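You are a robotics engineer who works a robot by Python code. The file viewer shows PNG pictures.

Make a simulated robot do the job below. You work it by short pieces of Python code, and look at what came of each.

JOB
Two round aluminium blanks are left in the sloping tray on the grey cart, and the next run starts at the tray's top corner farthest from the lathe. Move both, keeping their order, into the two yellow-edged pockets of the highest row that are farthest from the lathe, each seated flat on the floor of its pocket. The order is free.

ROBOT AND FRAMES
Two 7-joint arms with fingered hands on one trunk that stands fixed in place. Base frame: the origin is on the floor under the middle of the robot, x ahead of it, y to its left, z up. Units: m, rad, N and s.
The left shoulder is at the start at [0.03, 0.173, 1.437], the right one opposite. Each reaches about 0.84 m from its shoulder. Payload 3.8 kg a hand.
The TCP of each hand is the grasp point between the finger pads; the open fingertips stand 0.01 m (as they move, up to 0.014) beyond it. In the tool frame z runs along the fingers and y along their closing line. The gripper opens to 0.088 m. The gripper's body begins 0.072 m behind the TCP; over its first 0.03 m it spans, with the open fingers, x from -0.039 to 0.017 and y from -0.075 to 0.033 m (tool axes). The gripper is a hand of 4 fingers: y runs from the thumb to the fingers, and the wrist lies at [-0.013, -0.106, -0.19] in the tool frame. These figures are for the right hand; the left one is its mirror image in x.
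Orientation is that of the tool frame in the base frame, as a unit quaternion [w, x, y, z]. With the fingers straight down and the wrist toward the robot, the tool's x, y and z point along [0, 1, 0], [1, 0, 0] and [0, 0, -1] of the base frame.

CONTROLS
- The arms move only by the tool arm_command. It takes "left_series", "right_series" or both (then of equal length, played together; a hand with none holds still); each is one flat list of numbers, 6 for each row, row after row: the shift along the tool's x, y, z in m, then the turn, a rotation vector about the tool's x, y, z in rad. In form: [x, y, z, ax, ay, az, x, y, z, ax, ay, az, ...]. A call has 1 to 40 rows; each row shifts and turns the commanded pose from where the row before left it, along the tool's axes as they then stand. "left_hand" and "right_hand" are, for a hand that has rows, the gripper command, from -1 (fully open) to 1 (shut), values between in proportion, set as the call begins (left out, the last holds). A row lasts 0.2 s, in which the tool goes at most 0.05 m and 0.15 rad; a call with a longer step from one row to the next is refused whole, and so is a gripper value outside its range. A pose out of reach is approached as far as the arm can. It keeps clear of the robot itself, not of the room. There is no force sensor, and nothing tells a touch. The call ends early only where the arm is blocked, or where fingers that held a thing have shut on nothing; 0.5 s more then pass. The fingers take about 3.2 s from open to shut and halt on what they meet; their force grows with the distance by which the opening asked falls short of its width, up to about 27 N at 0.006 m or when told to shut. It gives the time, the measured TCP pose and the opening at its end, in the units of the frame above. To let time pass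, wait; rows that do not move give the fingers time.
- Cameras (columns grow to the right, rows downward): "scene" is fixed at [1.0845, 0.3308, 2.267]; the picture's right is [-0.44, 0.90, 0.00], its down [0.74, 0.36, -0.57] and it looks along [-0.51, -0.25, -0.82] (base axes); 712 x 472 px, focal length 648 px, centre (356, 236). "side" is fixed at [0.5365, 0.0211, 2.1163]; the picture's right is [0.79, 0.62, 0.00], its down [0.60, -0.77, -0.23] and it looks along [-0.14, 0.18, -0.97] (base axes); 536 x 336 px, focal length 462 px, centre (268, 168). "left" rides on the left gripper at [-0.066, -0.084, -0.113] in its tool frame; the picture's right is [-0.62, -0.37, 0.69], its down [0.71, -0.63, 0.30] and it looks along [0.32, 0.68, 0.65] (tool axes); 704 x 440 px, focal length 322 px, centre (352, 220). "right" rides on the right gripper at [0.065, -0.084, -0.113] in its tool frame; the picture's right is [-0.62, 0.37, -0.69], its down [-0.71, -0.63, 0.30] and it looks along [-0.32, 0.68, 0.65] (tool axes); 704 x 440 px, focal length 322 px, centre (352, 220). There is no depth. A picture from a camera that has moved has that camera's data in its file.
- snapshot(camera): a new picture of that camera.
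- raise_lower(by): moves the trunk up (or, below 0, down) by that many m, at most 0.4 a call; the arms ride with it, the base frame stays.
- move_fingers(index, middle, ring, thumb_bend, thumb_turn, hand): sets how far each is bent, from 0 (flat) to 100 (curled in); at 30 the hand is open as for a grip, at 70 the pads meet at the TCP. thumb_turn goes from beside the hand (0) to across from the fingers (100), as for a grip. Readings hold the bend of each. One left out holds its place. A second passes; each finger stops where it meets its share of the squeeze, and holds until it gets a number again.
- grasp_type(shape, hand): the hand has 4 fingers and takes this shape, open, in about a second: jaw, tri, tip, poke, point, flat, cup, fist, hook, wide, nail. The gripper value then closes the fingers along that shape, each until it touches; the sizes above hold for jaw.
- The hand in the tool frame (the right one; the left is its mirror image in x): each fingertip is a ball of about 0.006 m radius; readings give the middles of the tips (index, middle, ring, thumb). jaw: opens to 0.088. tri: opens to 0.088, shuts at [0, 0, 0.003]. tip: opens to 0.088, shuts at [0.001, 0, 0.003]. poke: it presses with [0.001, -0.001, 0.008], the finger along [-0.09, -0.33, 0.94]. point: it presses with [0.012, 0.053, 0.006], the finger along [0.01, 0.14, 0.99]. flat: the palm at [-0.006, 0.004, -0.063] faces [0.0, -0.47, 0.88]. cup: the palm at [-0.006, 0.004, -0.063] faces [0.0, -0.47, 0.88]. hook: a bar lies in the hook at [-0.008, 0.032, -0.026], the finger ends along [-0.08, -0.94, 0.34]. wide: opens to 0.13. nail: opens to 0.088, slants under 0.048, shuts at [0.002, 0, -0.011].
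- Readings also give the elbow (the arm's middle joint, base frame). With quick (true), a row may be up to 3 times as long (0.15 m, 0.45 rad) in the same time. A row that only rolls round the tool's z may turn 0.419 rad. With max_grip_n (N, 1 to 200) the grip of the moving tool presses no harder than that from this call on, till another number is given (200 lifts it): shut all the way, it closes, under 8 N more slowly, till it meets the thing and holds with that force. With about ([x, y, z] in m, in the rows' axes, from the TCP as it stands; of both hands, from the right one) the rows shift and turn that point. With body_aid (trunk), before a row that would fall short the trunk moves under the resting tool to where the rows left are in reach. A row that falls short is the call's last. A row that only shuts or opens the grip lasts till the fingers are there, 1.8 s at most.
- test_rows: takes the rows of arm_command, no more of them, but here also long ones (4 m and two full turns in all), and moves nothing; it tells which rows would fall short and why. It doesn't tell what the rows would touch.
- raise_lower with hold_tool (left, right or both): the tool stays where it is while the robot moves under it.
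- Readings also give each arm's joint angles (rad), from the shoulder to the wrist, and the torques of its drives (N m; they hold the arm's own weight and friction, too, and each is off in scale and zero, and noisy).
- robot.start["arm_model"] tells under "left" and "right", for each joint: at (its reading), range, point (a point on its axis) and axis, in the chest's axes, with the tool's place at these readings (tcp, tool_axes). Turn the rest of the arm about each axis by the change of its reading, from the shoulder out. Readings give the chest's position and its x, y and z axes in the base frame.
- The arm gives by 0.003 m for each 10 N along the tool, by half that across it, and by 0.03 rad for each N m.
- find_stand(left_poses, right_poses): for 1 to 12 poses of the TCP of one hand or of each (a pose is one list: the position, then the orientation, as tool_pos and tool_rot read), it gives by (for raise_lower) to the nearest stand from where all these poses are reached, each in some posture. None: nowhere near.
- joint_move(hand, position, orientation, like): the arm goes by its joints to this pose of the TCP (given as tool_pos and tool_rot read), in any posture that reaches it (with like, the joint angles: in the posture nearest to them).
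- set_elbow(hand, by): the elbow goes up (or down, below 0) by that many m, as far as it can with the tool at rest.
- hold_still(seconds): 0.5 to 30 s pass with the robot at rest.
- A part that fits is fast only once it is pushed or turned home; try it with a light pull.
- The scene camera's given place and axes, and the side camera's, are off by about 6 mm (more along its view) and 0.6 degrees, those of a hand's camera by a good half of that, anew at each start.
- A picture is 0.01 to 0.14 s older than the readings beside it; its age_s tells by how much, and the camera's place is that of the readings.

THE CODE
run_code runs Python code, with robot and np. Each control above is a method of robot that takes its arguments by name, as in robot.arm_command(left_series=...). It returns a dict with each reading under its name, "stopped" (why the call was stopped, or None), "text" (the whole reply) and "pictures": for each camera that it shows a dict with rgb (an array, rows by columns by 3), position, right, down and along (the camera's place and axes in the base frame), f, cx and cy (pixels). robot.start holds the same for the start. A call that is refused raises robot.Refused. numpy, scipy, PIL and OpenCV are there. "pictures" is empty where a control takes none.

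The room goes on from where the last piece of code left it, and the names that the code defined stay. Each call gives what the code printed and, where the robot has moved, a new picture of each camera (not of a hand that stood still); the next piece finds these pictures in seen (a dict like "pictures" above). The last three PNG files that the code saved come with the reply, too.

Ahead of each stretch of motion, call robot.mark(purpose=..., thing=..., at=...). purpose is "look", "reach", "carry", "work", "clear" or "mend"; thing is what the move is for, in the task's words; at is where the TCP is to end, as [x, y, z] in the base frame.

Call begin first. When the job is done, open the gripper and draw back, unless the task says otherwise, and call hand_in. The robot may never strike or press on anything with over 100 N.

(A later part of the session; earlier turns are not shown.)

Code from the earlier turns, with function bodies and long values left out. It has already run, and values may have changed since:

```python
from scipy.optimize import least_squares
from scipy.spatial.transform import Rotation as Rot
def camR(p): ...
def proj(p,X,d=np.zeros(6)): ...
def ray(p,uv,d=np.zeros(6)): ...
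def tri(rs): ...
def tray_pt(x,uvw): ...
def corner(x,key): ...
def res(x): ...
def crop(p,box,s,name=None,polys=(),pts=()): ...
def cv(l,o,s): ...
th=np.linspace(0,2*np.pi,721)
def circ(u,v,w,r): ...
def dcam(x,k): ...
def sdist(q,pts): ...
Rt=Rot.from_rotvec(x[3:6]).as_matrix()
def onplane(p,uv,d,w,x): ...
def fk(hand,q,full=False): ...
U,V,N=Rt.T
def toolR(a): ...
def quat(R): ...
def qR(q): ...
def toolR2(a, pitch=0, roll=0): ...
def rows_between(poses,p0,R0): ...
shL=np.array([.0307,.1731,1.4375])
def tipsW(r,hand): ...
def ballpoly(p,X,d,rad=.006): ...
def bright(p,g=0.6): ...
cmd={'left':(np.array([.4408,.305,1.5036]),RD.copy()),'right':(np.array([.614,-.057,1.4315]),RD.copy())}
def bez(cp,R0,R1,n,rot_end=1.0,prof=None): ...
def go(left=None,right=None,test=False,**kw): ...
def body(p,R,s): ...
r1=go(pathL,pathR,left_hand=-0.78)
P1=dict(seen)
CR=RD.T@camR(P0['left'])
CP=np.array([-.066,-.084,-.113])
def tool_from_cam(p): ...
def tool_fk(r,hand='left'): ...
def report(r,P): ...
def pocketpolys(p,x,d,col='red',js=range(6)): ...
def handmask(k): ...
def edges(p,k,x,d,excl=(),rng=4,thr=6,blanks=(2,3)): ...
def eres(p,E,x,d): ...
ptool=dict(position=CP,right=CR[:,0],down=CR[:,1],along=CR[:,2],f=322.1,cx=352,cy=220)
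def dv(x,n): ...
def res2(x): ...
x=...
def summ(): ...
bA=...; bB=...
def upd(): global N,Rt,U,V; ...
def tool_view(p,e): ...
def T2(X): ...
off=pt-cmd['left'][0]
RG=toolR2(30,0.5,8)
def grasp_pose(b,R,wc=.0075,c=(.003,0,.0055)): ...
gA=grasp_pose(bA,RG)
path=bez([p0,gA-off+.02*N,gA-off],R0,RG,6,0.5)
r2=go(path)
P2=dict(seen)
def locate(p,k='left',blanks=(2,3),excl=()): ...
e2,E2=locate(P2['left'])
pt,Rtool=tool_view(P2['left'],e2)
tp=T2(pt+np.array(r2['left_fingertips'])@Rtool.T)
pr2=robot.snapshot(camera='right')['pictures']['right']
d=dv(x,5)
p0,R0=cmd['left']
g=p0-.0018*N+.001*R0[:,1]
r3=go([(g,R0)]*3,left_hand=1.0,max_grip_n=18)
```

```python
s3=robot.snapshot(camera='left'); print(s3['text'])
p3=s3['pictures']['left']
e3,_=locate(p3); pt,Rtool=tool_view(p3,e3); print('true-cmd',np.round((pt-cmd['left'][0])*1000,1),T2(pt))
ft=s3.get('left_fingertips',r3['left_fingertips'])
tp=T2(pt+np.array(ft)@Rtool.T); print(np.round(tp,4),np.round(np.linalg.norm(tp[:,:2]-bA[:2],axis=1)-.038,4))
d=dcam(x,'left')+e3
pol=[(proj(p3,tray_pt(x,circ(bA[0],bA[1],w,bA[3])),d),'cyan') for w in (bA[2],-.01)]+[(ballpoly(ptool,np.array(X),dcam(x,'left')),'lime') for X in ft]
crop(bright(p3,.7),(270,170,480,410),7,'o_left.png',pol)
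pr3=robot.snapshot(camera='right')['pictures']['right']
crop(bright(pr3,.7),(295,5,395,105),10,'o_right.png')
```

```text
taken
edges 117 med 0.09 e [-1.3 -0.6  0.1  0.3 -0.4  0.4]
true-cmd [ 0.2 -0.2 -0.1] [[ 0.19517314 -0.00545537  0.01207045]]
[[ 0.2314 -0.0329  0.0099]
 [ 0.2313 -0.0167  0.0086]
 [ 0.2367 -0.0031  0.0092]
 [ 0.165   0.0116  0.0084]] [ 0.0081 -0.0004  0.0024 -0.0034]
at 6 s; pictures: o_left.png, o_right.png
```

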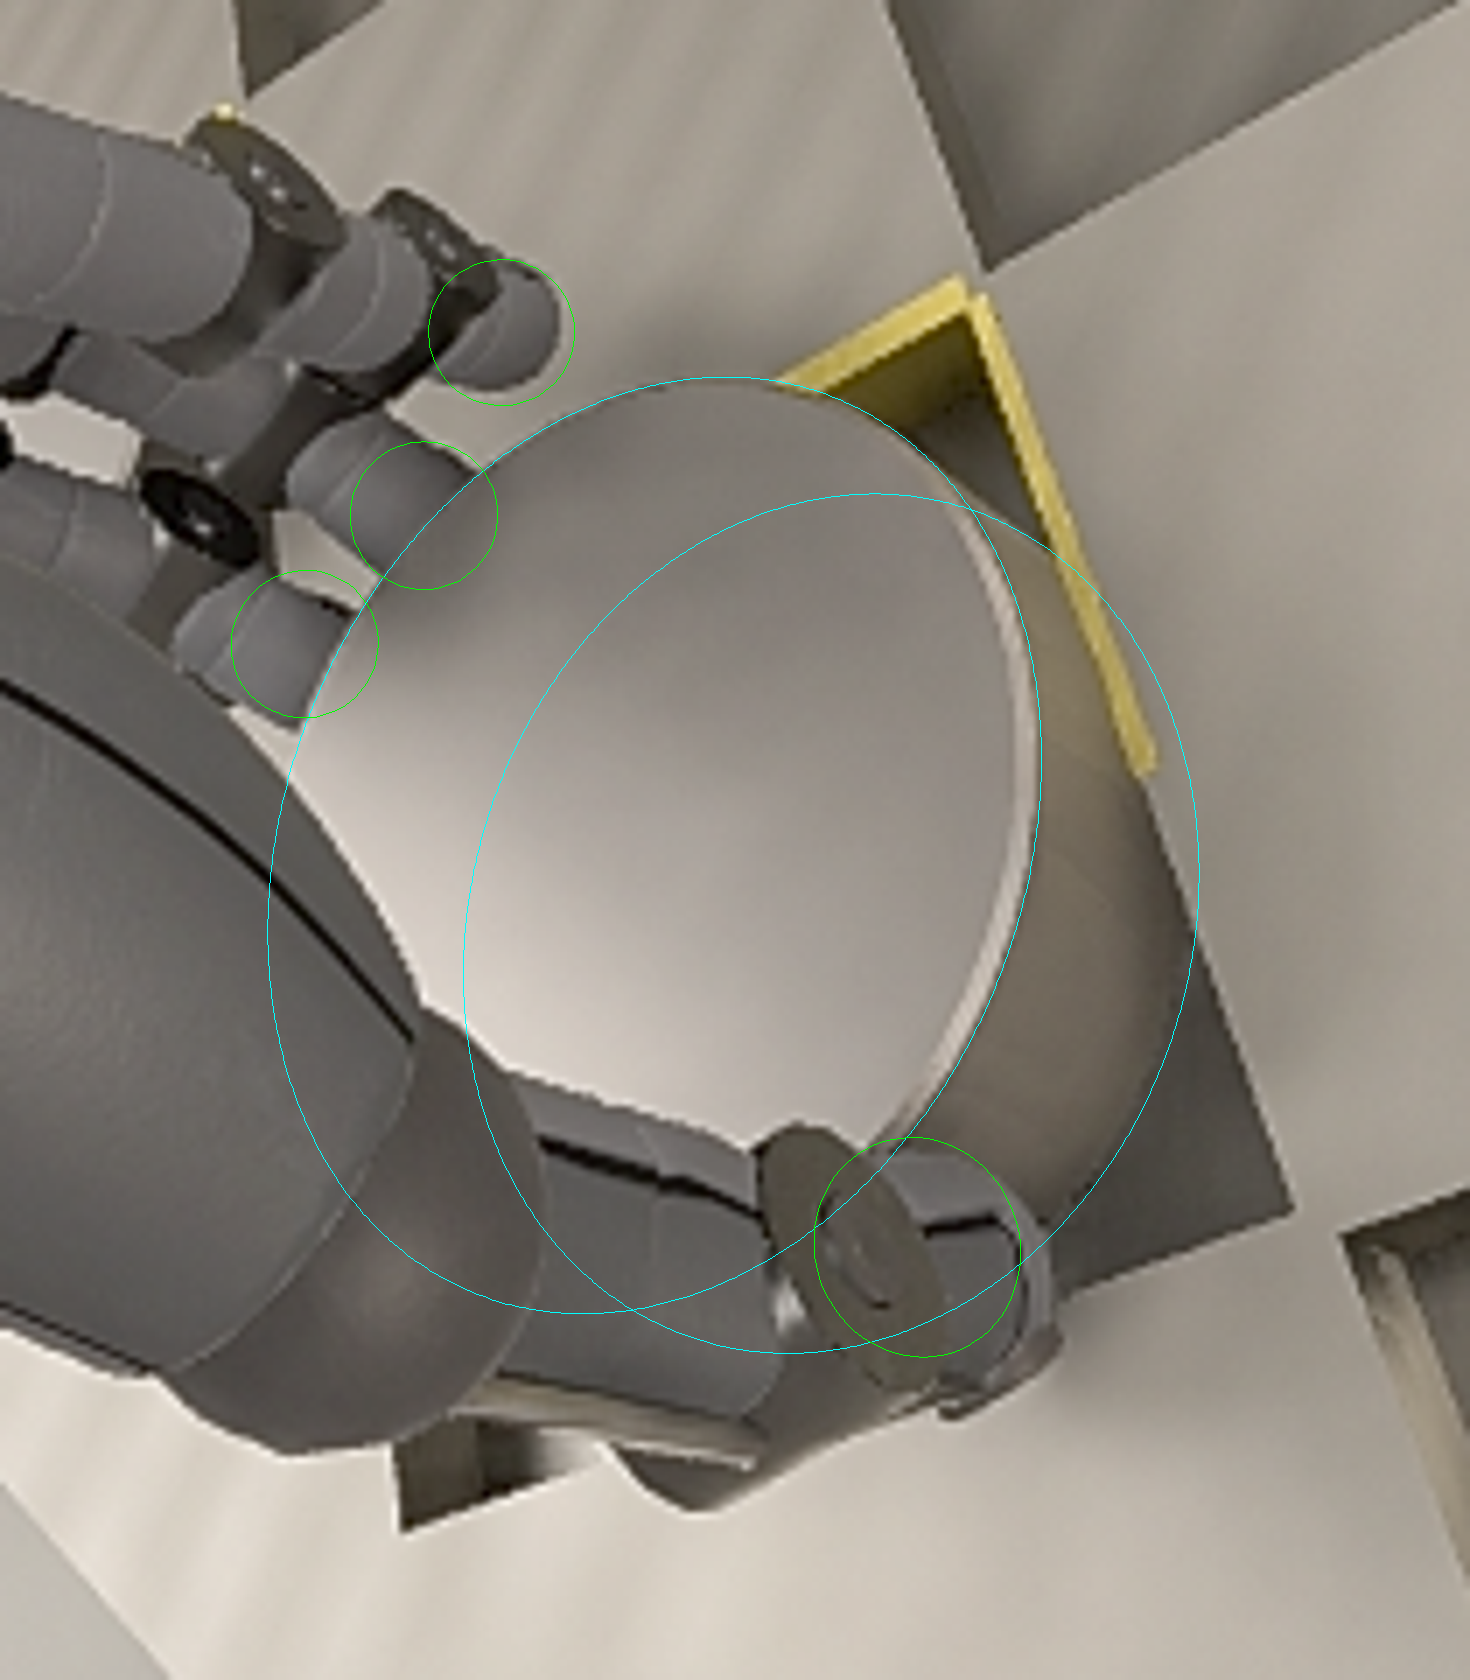

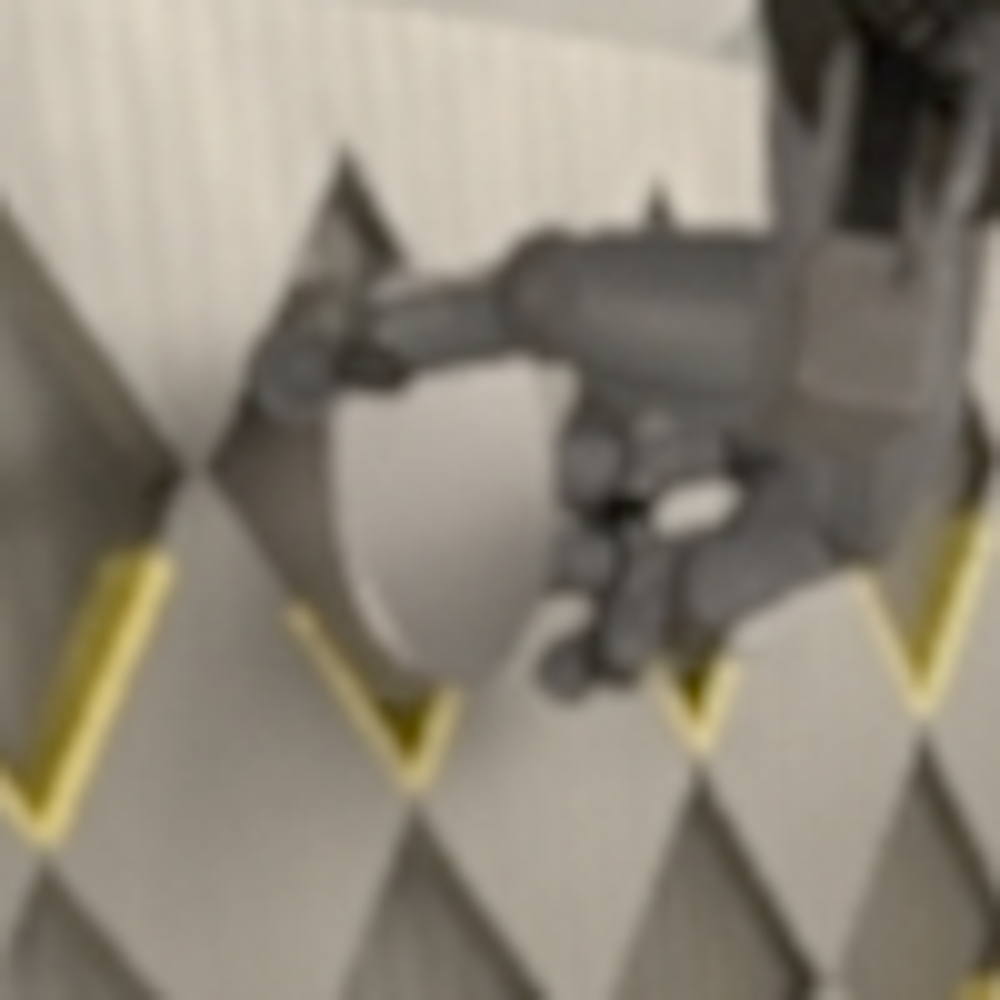

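```python
gripA=(pt.copy(),Rtool.copy()); cmdA=cmd['left']
p0,R0=cmd['left']; up=p0+.022*N+.002*V
robot.mark(purpose="carry",thing="the aluminium blank farther from the lathe",at=[float(v) for v in p0-2*x[6]*U])
r4=go(bez([p0,p0+.005*N+.002*V,up],R0,R0,5))
```

```text
t: 7.8
left_tool_pos: [0.6225, 0.1506, 1.2354]
left_tool_rot: [-0.192, 0.591, 0.784, -0.006]
left_opening: 0.0612
left_shape: jaw
left_bend: [39.0, 41.0, 44.0, 47.0, 99.0]
left_fingertips: [[-0.0048, 0.0389, 0.0052], [0.01, 0.0373, 0.0039], [0.0227, 0.0358, 0.0002], [-0.0012, -0.0317, 0.0036]]
left_joint angles: [-0.187, 1.054, -0.082, 1.171, -0.925, 0.89, 0.874]
left_joint torques: [-7.25, -14.49, 0.7, -3.73, -0.31, -0.1, -0.01]
left_elbow: [0.3238, 0.1692, 1.5747]
right_tool_pos: [0.5001, -0.28, 1.3796]
right_tool_rot: [0.002, 0.244, 0.97, 0.0]
right_opening: 0.0875
right_shape: jaw
right_bend: [30.0, 30.0, 30.0, 30.0, 97.0]
right_fingertips: [[0.0052, 0.0484, 0.0018], [-0.0082, 0.0501, 0.0024], [-0.0228, 0.0497, -0.0002], [-0.0005, -0.0501, 0.0011]]
right_joint angles: [0.707, 0.475, 0.532, 1.538, 0.072, 0.958, -1.421]
right_joint torques: [-4.14, -13.17, 4.72, -3.13, 0.57, -0.08, 0.03]
right_elbow: [0.1762, -0.3613, 1.6611]
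left joints allow a turn about the tool's z of: [1.396, -0.873]
trunk travel left (down, up): [-0.443, 0.147]
chest position: [0.0012, -0.0003, 1.4372]
chest axes: [[1.0, 0.0, -0.0004], [0.0, 1.0, 0.0], [0.0004, 0.0, 1.0]]
stopped None cmd [0.6218 0.1524 1.2373] [-0.192  0.591  0.783 -0.006]
at 8 s; pictures: scene, left, side
```

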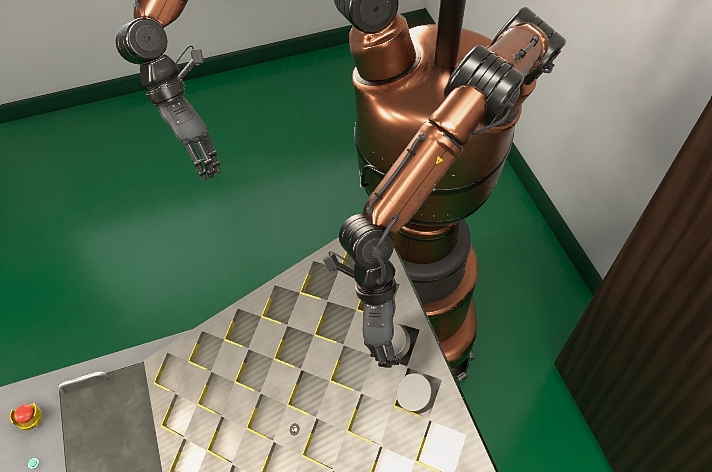

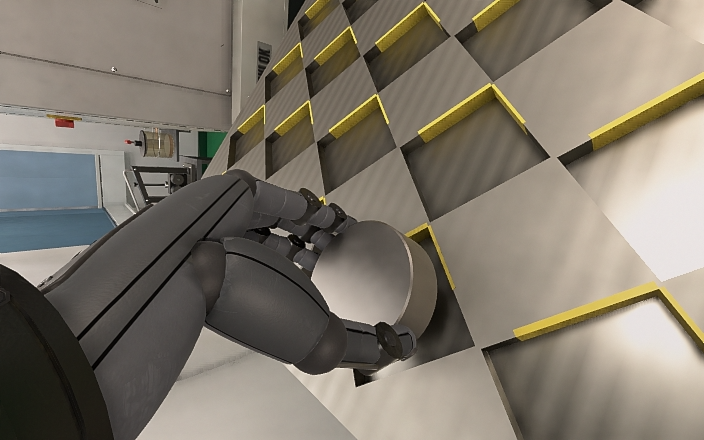

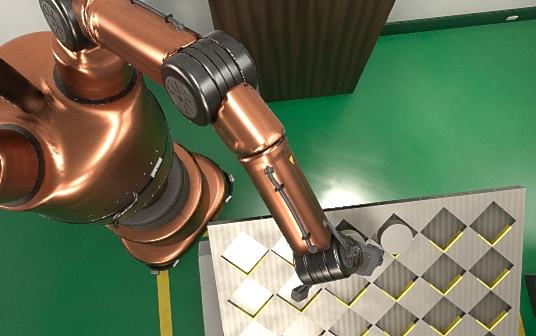

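```python
P4=dict(seen); p4=P4['left']
e4,_=locate(p4); pt,Rtool=tool_view(p4,e4); print('true-cmd',np.round((pt-cmd['left'][0])*1000,1),T2(pt))
# blank as at grasp, tool frame
cT=(tray_pt(x,bA[:3])[0]-gripA[0])@gripA[1]; nT=N@gripA[1]; print(cT,nT)
def disc(c,n,h=0,r=.032):
    n=n/np.linalg.norm(n); a=np.cross([0,1,0],n); a/=np.linalg.norm(a); b=np.cross(n,a)
    return c-h*n+r*(np.outer(np.cos(th),a)+np.outer(np.sin(th),b))
dl=dcam(x,'left')
crop(bright(p4,.7),(290,195,460,395),8,'o_left.png',[(proj(ptool,disc(cT,nT,h),dl),'cyan') for h in (0,.0232)])
pr4=robot.snapshot(camera='right')['pictures']['right']
crop(bright(pr4,.7),(295,5,395,105),10,'o_right.png')
```

```text
edges 127 med 0.08 e [-0.3 -1.6 -0.7 -0.2  0.7 -0. ]
true-cmd [ 0.1 -0.1 -0.3] [[ 0.19512283 -0.00342971  0.03379115]]
[ 0.00251485 -0.00024416 -0.0014839 ] [-0.14028633  0.00713797 -0.99008525]
at 8 s; pictures: o_left.png, o_right.png
```

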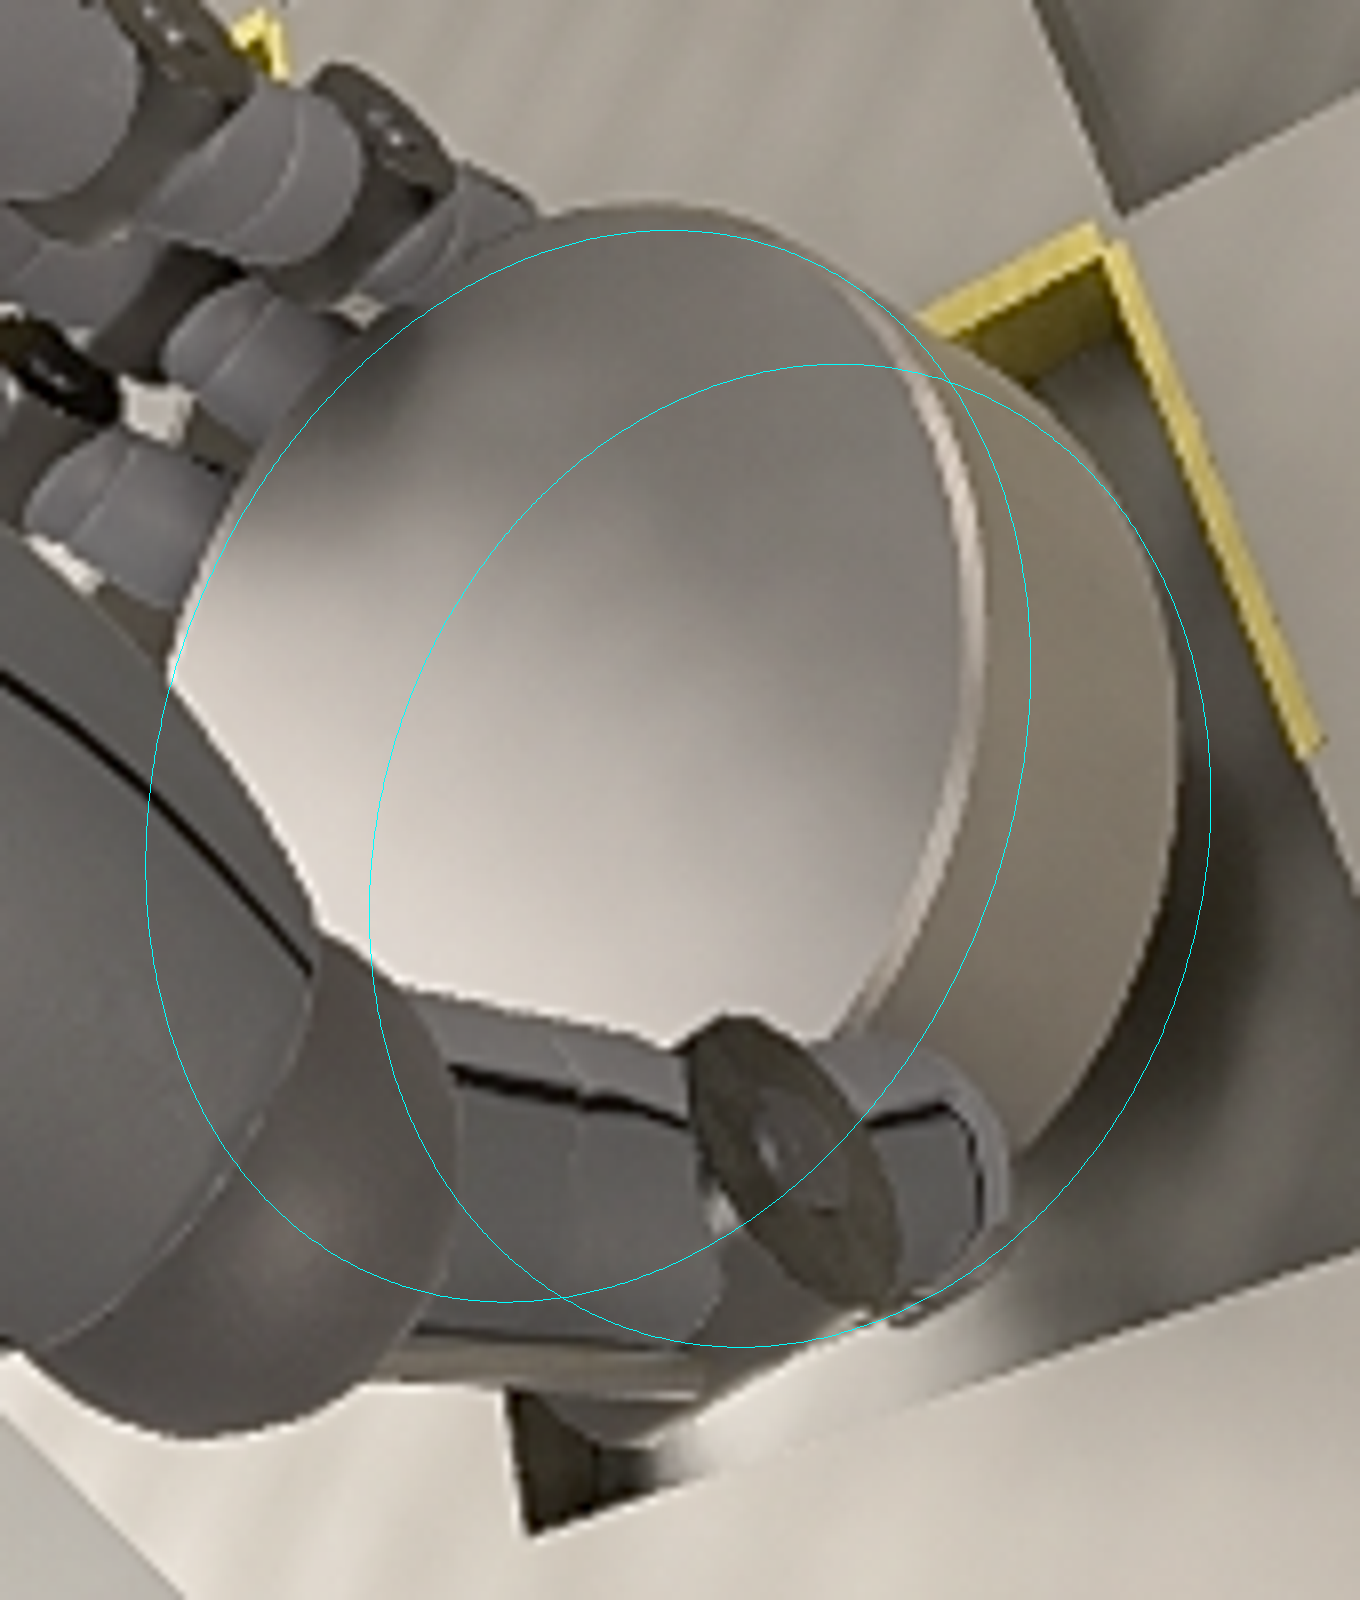

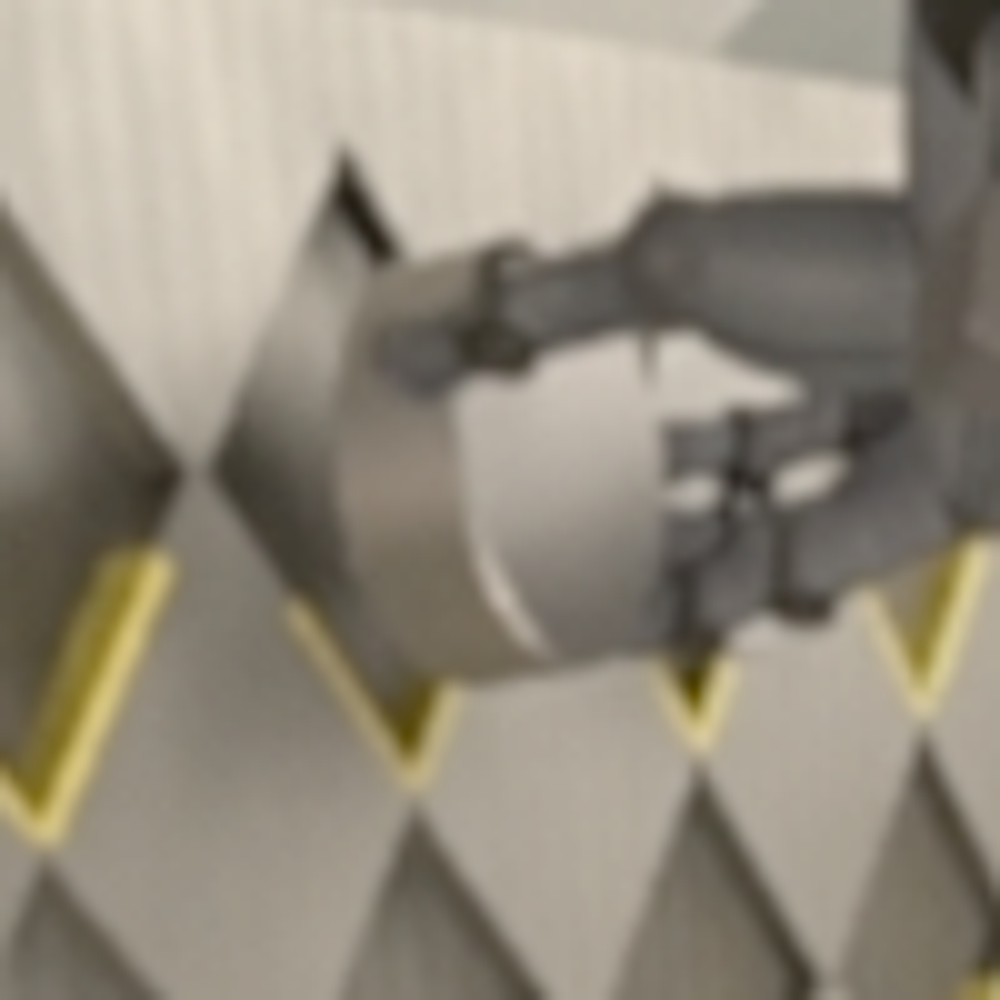

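```python
HB=.0228
def fitdisc(top,bot,c0,n0,extra=None):
    def un(b): return b[:3],np.array([b[3],b[4],-1.])/np.linalg.norm([b[3],b[4],1])
    def rr(b):
        c,n=un(b); r=[sdist(proj(ptool,disc(c,n),dl),top),sdist(proj(ptool,disc(c,n,b[5]),dl),bot),[(b[5]-HB)/.001]]
        if extra:
            p,d,pt,Rtool,t2,b2=extra
            r+=[.5*sdist(proj(p,pt+disc(c,n)@Rtool.T,d),t2),.5*sdist(proj(p,pt+disc(c,n,b[5])@Rtool.T,d),b2)]
        return np.concatenate(r)
    g=least_squares(rr,np.r_[c0,n0[:2],HB],x_scale=[.001]*3+[.03]*2+[.001],loss='soft_l1',f_scale=.4); c,n=un(g.x)
    print('c',np.round(c*1000,1),'n',np.round(n,3),'h',round(g.x[5],4),'rms',np.std(g.fun).round(2)); return c,n
top=cv([(168,665),(195,580),(240,485),(300,405),(350,338),(450,265),(545,216),(640,201),(740,218),(830,265),(900,338),(955,440),(982,550),(985,660),(970,770),(935,880),(880,990)],(290,195),8)
bot=cv([(1030,392),(1095,468),(1150,570),(1177,690),(1176,820),(1150,945),(1100,1055),(1030,1145)],(290,195),8)
c4,n4=fitdisc(top,bot,cT,nT)
c4,n4=fitdisc(top,bot,cT,nT,(P1['right'],dv(x,5),pt,Rtool,cv([(455,400),(462,500),(485,590),(530,650),(650,365),(665,450),(668,540)],(295,5),10),cv([(375,275),(345,350),(335,450),(350,550),(385,635),(430,682)],(295,5),10)))
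print('tilt',np.degrees(np.arccos((Rtool@n4)@N)),(Rtool@n4)@Rt,'bottom',T2(pt+Rtool@(c4-HB*n4)))
def align(R,n):
    a=R@n; ax=np.cross(a,N); return Rot.from_rotvec(ax/np.linalg.norm(ax)*np.arcsin(np.linalg.norm(ax))).as_matrix()@R
Rp=align(cmd['left'][1],n4)
hov0=tray_pt(x,[0,0,.006])[0]-Rp@(c4-HB*n4)
p0,R0=cmd['left']
path=bez([p0,p0+.018*N-.02*U,hov0+.025*N+.015*U,hov0],R0,Rp,14,.8)
go(path,test=True)
print([round(T2(p+disc(c4,n4,HB)@R.T)[:,2].min(),4) for p,R in path])
```

```text
c [ 3.1  2.9 -1. ] n [-0.094  0.013 -0.996] h 0.0229 rms 0.25
c [ 3.1  2.8 -1.2] n [-0.094  0.014 -0.995] h 0.0228 rms 0.26
tilt 2.692010186354753 [0.0289661  0.03697133 0.99889643] bottom [[ 0.19851048 -0.00289939  0.01180101]]
left_series 14 0.02278655967251817 0.006303894196899118
every row is in reach
left fingertips at the last pose, as now bent (base frame): [[0.513, 0.023, 1.217], [0.51, 0.036, 1.223], [0.507, 0.047, 1.231], [0.448, 0.005, 1.236]]
[np.float64(0.0121), np.float64(0.0152), np.float64(0.0184), np.float64(0.021), np.float64(0.023), np.float64(0.0242), np.float64(0.0246), np.float64(0.0241), np.float64(0.0226), np.float64(0.0201), np.float64(0.0166), np.float64(0.0123), np.float64(0.008), np.float64(0.006)]
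at 8 s; pictures: scene, side
```

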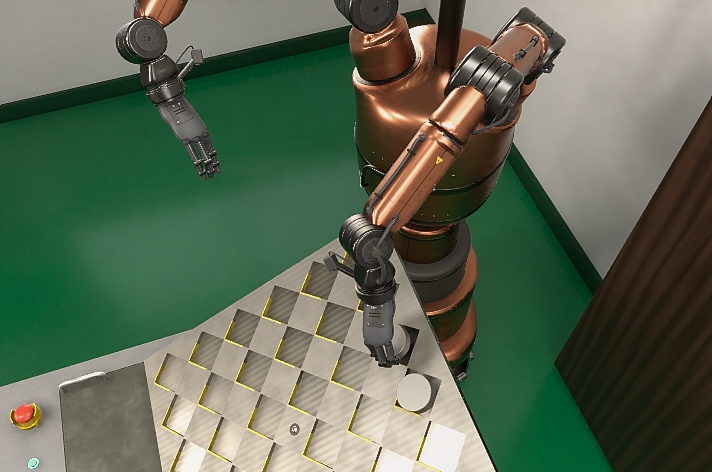

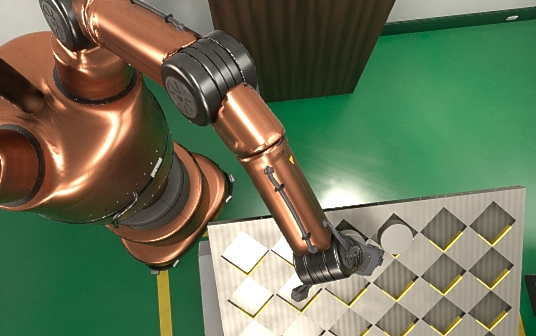

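```python
robot.mark(purpose="carry",thing="the aluminium blank farther from the lathe",at=[float(v) for v in hov0-.016*N])
r5=go(path)
```

```text
t: 11.1
left_tool_pos: [0.478, 0.0152, 1.2317]
left_tool_rot: [-0.208, 0.591, 0.779, 0.008]
left_opening: 0.0619
left_shape: jaw
left_bend: [39.0, 40.0, 43.0, 47.0, 100.0]
left_fingertips: [[-0.0048, 0.0389, 0.0052], [0.009, 0.0379, 0.0039], [0.0227, 0.0358, 0.0002], [0.0008, -0.0317, 0.0026]]
left_joint angles: [-0.569, 0.948, -0.117, 1.684, -1.014, 0.894, 1.414]
left_joint torques: [-6.43, -12.32, 0.73, -2.88, -0.23, 0.35, 0.06]
left_elbow: [0.2681, 0.0864, 1.6386]
right_tool_pos: [0.5002, -0.2801, 1.3796]
right_tool_rot: [0.002, 0.244, 0.97, 0.0]
right_opening: 0.0875
right_shape: jaw
right_bend: [30.0, 30.0, 30.0, 30.0, 97.0]
right_fingertips: [[0.0052, 0.0484, 0.0018], [-0.0082, 0.0501, 0.0024], [-0.0228, 0.0497, -0.0002], [-0.0005, -0.0501, 0.0011]]
right_joint angles: [0.707, 0.475, 0.532, 1.538, 0.072, 0.956, -1.421]
right_joint torques: [-4.28, -13.03, 4.51, -3.23, 0.58, -0.03, 0.01]
right_elbow: [0.1762, -0.3613, 1.6611]
left joints allow a turn about the tool's z of: [2.793, -1.571]
trunk travel left (down, up): [-0.443, 0.147]
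chest position: [0.0013, -0.0004, 1.4374]
chest axes: [[1.0, 0.0, -0.0004], [0.0, 1.0, 0.0001], [0.0004, -0.0001, 1.0]]
stopped None cmd [0.4779 0.0147 1.2329] [-0.208  0.592  0.779  0.01 ]
at 11 s; pictures: scene, left, side
```

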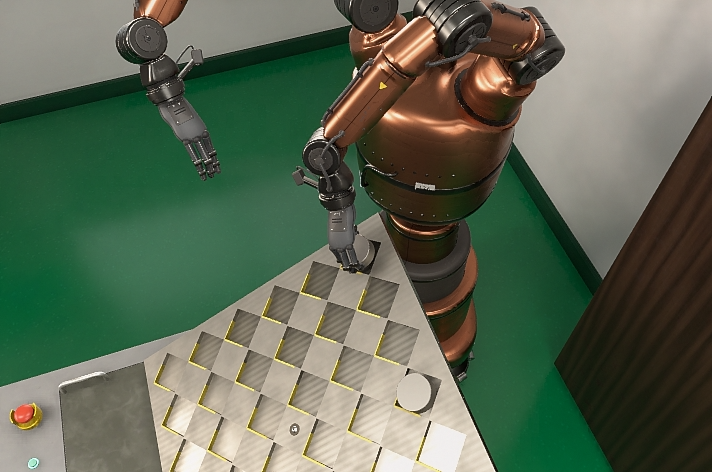

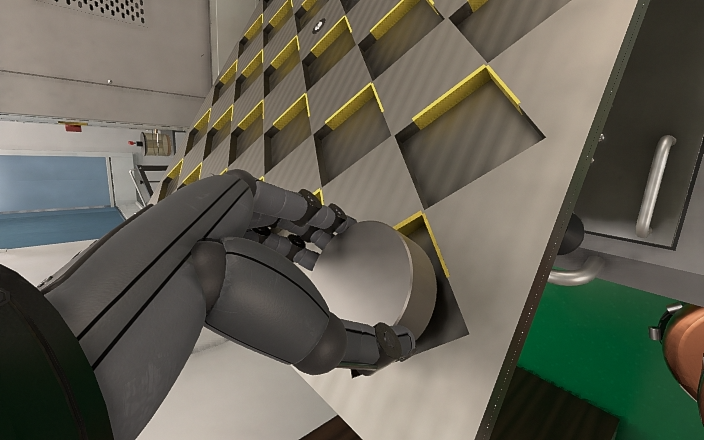

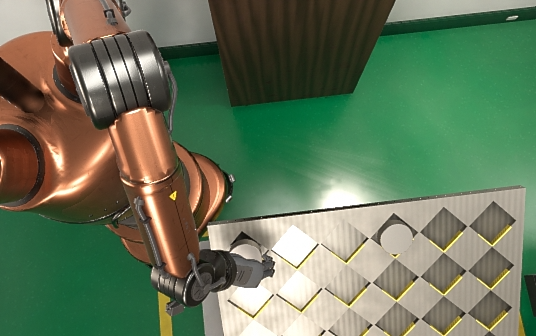

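```python
P5=dict(seen); p5=P5['left']
held=[[(310,215),(400,215),(442,270),(442,340),(310,380)]]
e5,_=locate(p5,blanks=(3,),excl=held); pt,Rtool=tool_view(p5,e5); print('true-cmd',np.round((pt-cmd['left'][0])*1000,1),T2(pt))
print('tilt',(Rtool@n4)@Rt,'bottom',T2(pt+Rtool@(c4-HB*n4)))
crop(bright(p5,.7),(290,195,480,395),8,'o_left.png',[(proj(ptool,disc(c4,n4,h),dl),'cyan') for h in (0,HB)]+pocketpolys(p5,x,dl+e5))
pr5=robot.snapshot(camera='right')['pictures']['right']
crop(bright(pr5,.7),(195,0,315,110),10,'o_right.png',[(proj(P1['right'],pt+disc(c4,n4,h)@Rtool.T,dv(x,5)),'cyan') for h in (0,HB)]+pocketpolys(P1['right'],x,dv(x,5)))
```

```text
edges 151 med 0.09 e [-1.4  1.1 -0.1  2.8 -1.   0. ]
true-cmd [-0.2  0.8 -0.2] [[-0.00355466 -0.00083472  0.0273387 ]]
tilt [ 0.00255618 -0.00172294  0.99999525] bottom [[0.00040923 0.00055348 0.00548272]]
at 11 s; pictures: o_left.png, o_right.png
```

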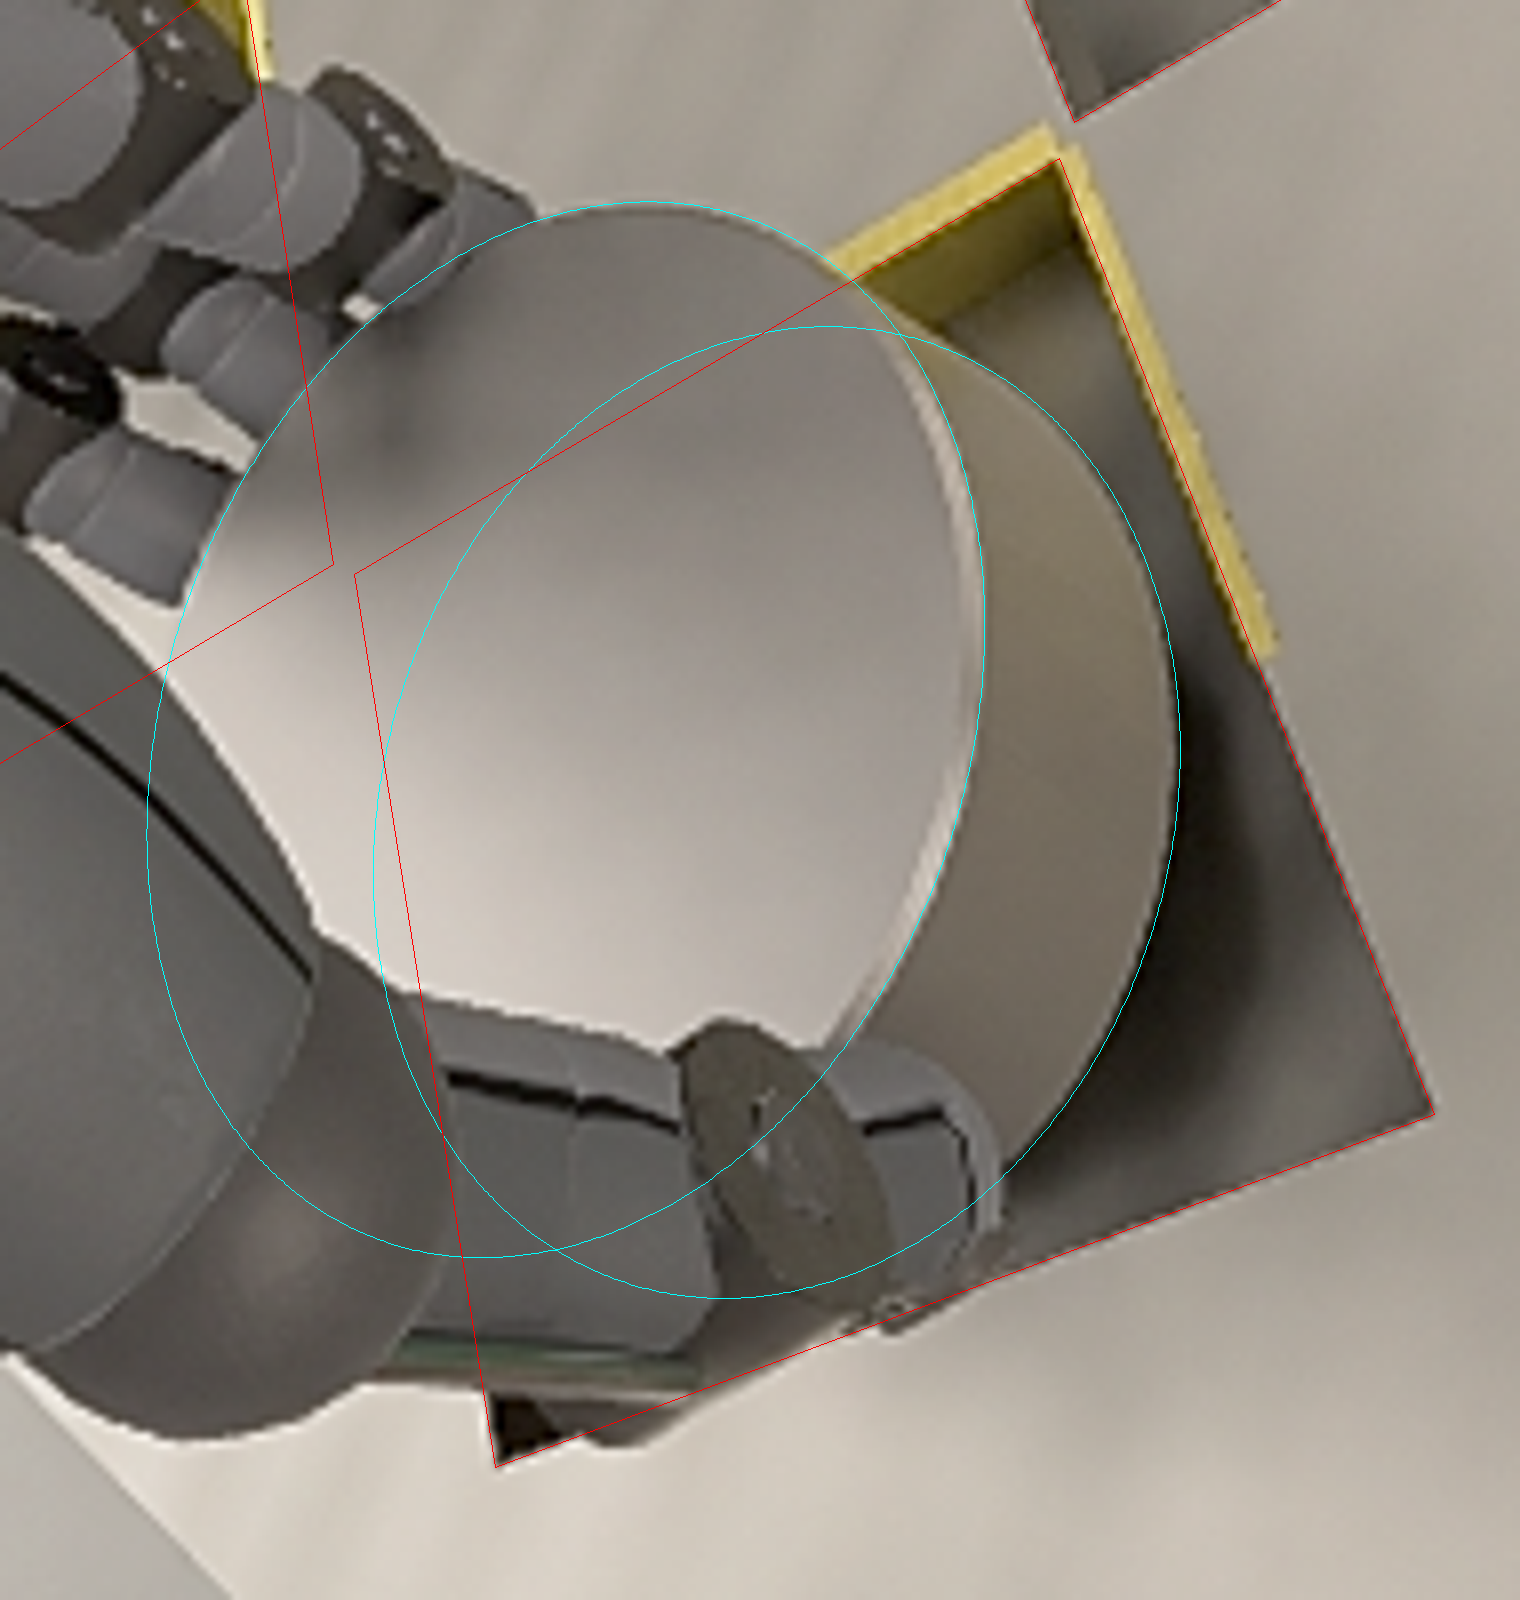

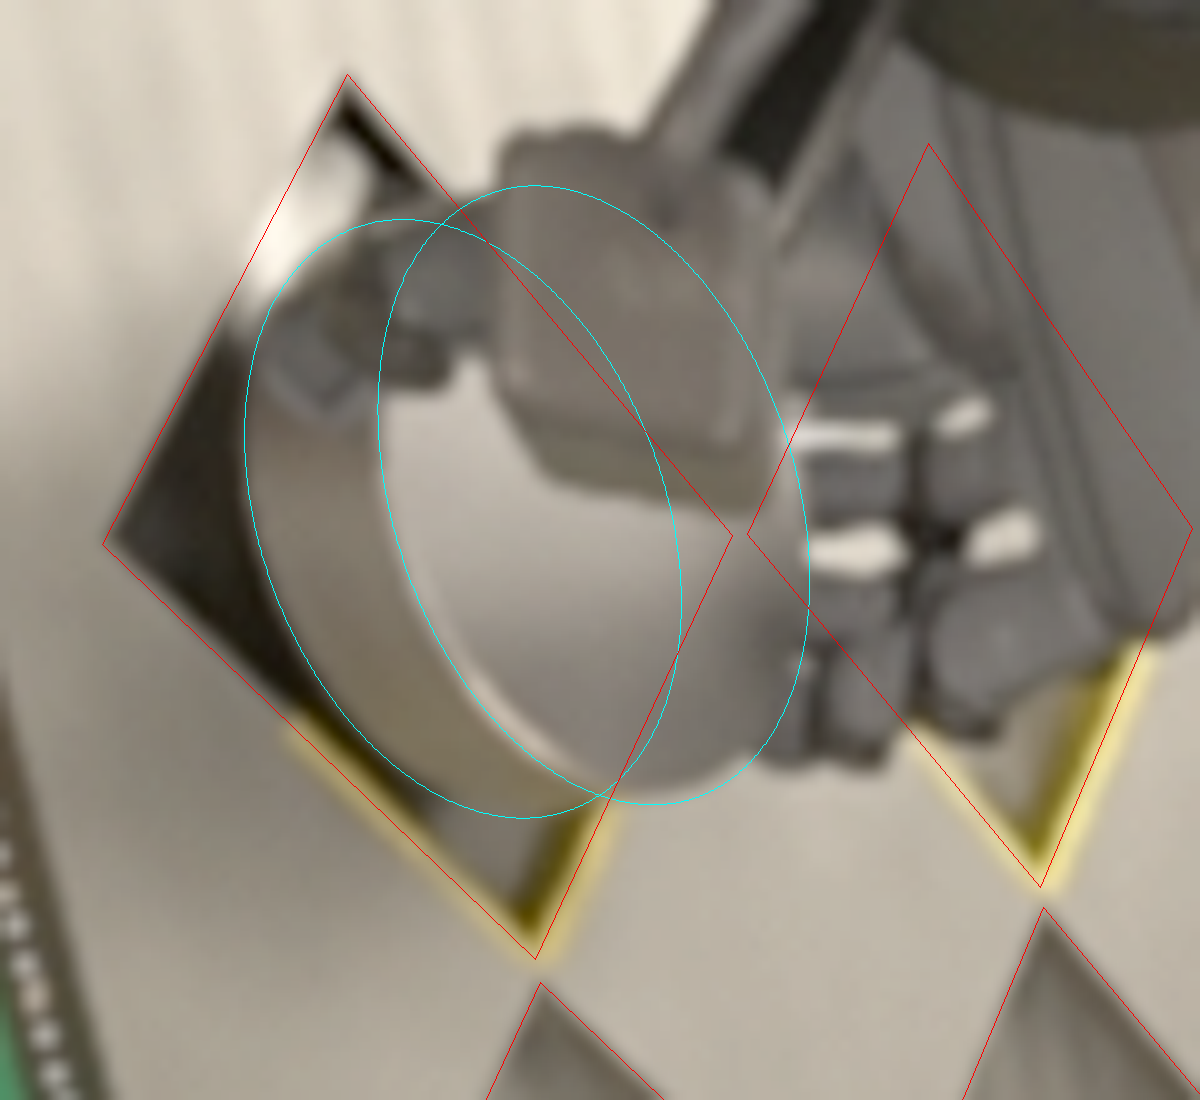

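```python
p0,R0=cmd['left']; c=-.0005*U-.0011*V
path=[(p0+c*.6-.001*N,R0),(p0+c-.0035*N,R0),(p0+c-.007*N,R0),(p0+c-.0105*N-.0002*V,R0),(p0+c-.0135*N-.0007*V,R0),(p0+c-.0155*N-.0012*V,R0)]
robot.mark(purpose="carry",thing="the aluminium blank farther from the lathe",at=[float(v) for v in path[-1][0]])
r6=go(path)
p6=robot.snapshot(camera='left')['pictures']['left']
e6,_=locate(p6,blanks=(3,),excl=held); pt,Rtool=tool_view(p6,e6); print('true-cmd',np.round((pt-cmd['left'][0])*1000,1),T2(pt))
print('tilt',(Rtool@n4)@Rt,'bottom',T2(pt+Rtool@(c4-HB*n4)))
crop(bright(p6,.7),(290,195,480,395),6,'o_left.png',[(proj(ptool,disc(c4,n4,h),dl),'cyan') for h in (0,HB)]+pocketpolys(p6,x,dl+e6))
```

```text
t: 12.7
left_tool_pos: [0.4757, 0.0179, 1.2167]
left_tool_rot: [-0.208, 0.591, 0.779, 0.008]
left_opening: 0.0619
left_shape: jaw
left_bend: [39.0, 41.0, 44.0, 47.0, 99.0]
left_fingertips: [[-0.0048, 0.0389, 0.0052], [0.0093, 0.0378, 0.003], [0.0227, 0.0358, 0.0002], [-0.0005, -0.0321, 0.0029]]
left_joint angles: [-0.569, 0.969, -0.133, 1.703, -1.035, 0.859, 1.447]
left_joint torques: [-5.52, -12.27, 0.6, -2.94, -0.27, 0.29, 0.0]
left_elbow: [0.2724, 0.0854, 1.632]
right_tool_pos: [0.5002, -0.2801, 1.3796]
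right_tool_rot: [0.002, 0.244, 0.97, 0.0]
right_opening: 0.0875
right_shape: jaw
right_bend: [30.0, 30.0, 30.0, 30.0, 97.0]
right_fingertips: [[0.0052, 0.0484, 0.0018], [-0.0082, 0.0501, 0.0024], [-0.0228, 0.0497, -0.0002], [-0.0005, -0.0501, 0.0011]]
right_joint angles: [0.707, 0.475, 0.532, 1.538, 0.072, 0.956, -1.421]
right_joint torques: [-4.18, -12.88, 4.79, -3.24, 0.59, -0.03, 0.04]
right_elbow: [0.1762, -0.3613, 1.6611]
left joints allow a turn about the tool's z of: [2.793, -1.571]
trunk travel left (down, up): [-0.443, 0.147]
chest position: [0.0012, -0.0005, 1.4374]
chest axes: [[1.0, 0.0, -0.0004], [0.0, 1.0, 0.0001], [0.0004, -0.0001, 1.0]]
stopped None cmd [0.4736 0.0182 1.2182] [-0.208  0.592  0.779  0.01 ]
edges 144 med 0.1 e [-1.3 -0.2 -0.8  0.3  0.2 -1.9]
true-cmd [ 0.8  0.4 -0.2] [[-0.00367509 -0.00400742  0.01231501]]
tilt [ 0.00303962 -0.00125013  0.9999946 ] bottom [[ 0.00027791 -0.00262856 -0.00954353]]
at 13 s; pictures: scene, left, side, o_left.png
```

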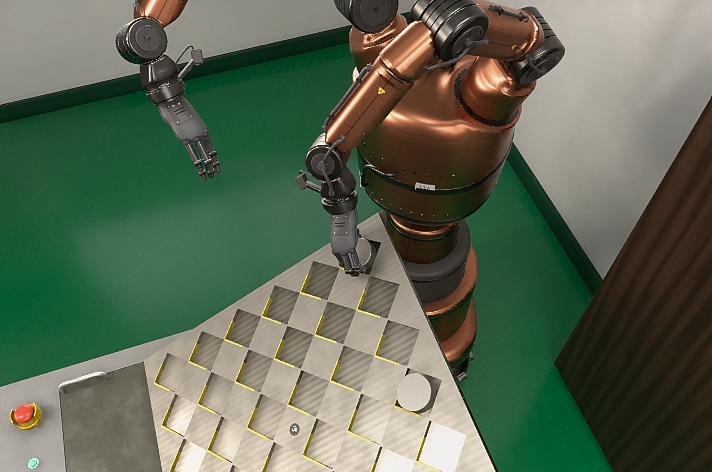

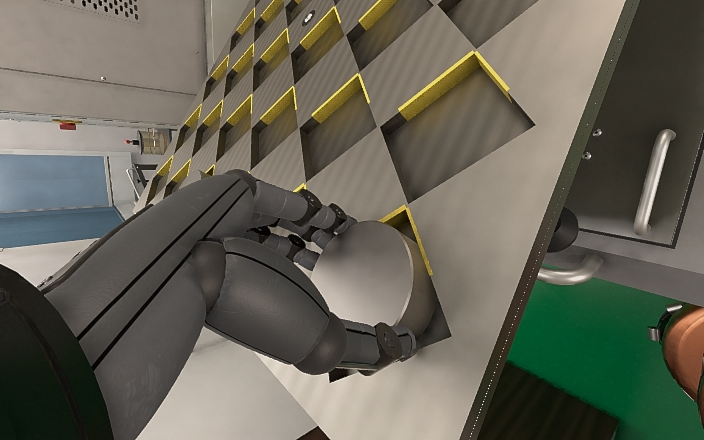

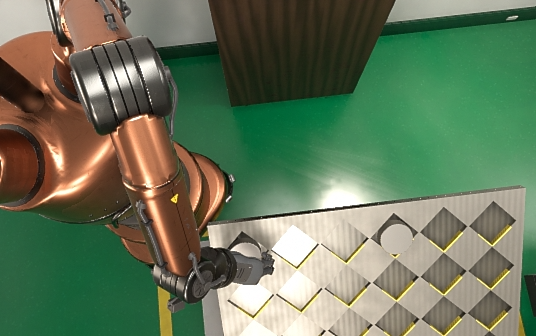

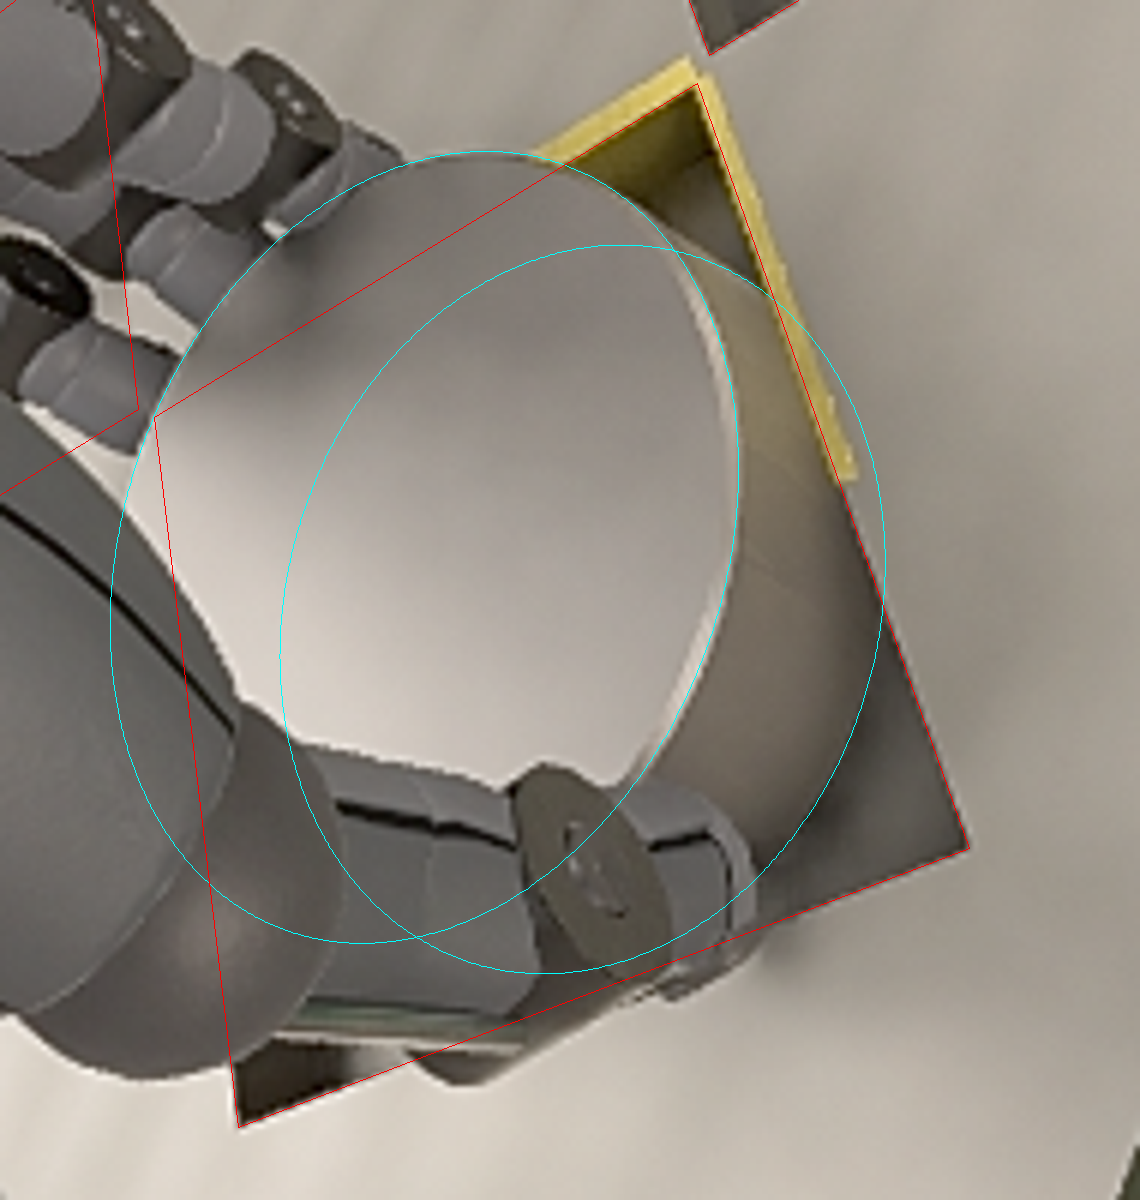

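```python
def wd(p,R): return np.linalg.norm(p+R@[.0125,-.106,-.1898]-shL)
ftc=np.array(r3['left_fingertips']); ftc[0]=r4['left_fingertips'][0]
for a in (20,25,30):
  for pi in (.5,1.5,2.5):
    for ro in (8,10):
        R=toolR2(a,pi,ro); g=grasp_pose(bB,R,.008,(.003,.001,.0035))
        print(a,pi,ro,round(wd(g,R),4),round(wd(g+.02*N,R),4),np.round(T2(g+ftc@R.T)[:,2]*1000,1))
```

```text
20 0.5 8 0.6104 0.6172 [7.7 8.5 9.1 8.2]
20 0.5 10 0.6075 0.6142 [8.  8.3 8.4 8.3]
20 1.5 8 0.607 0.6138 [8.4 9.1 9.7 7.6]
20 1.5 10 0.604 0.6108 [8.7 8.9 9.  7.6]
20 2.5 8 0.6036 0.6103 [ 9.1  9.7 10.3  6.9]
20 2.5 10 0.6006 0.6073 [9.3 9.5 9.5 7. ]
25 0.5 8 0.61 0.6168 [7.7 8.5 9.1 8.2]
25 0.5 10 0.6076 0.6144 [8.  8.3 8.4 8.3]
25 1.5 8 0.6064 0.6132 [8.4 9.1 9.7 7.6]
25 1.5 10 0.604 0.6108 [8.7 8.9 9.  7.6]
25 2.5 8 0.6028 0.6096 [ 9.1  9.7 10.3  6.9]
25 2.5 10 0.6005 0.6072 [9.3 9.5 9.5 7. ]
30 0.5 8 0.6105 0.6173 [7.7 8.5 9.1 8.2]
30 0.5 10 0.6087 0.6155 [8.  8.3 8.4 8.3]
30 1.5 8 0.6068 0.6136 [8.4 9.1 9.7 7.6]
30 1.5 10 0.6051 0.6118 [8.7 8.9 9.  7.6]
30 2.5 8 0.6032 0.6099 [ 9.1  9.7 10.3  6.9]
30 2.5 10 0.6015 0.6082 [9.3 9.5 9.5 7. ]
at 13 s; pictures: none, as the robot has not moved
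```

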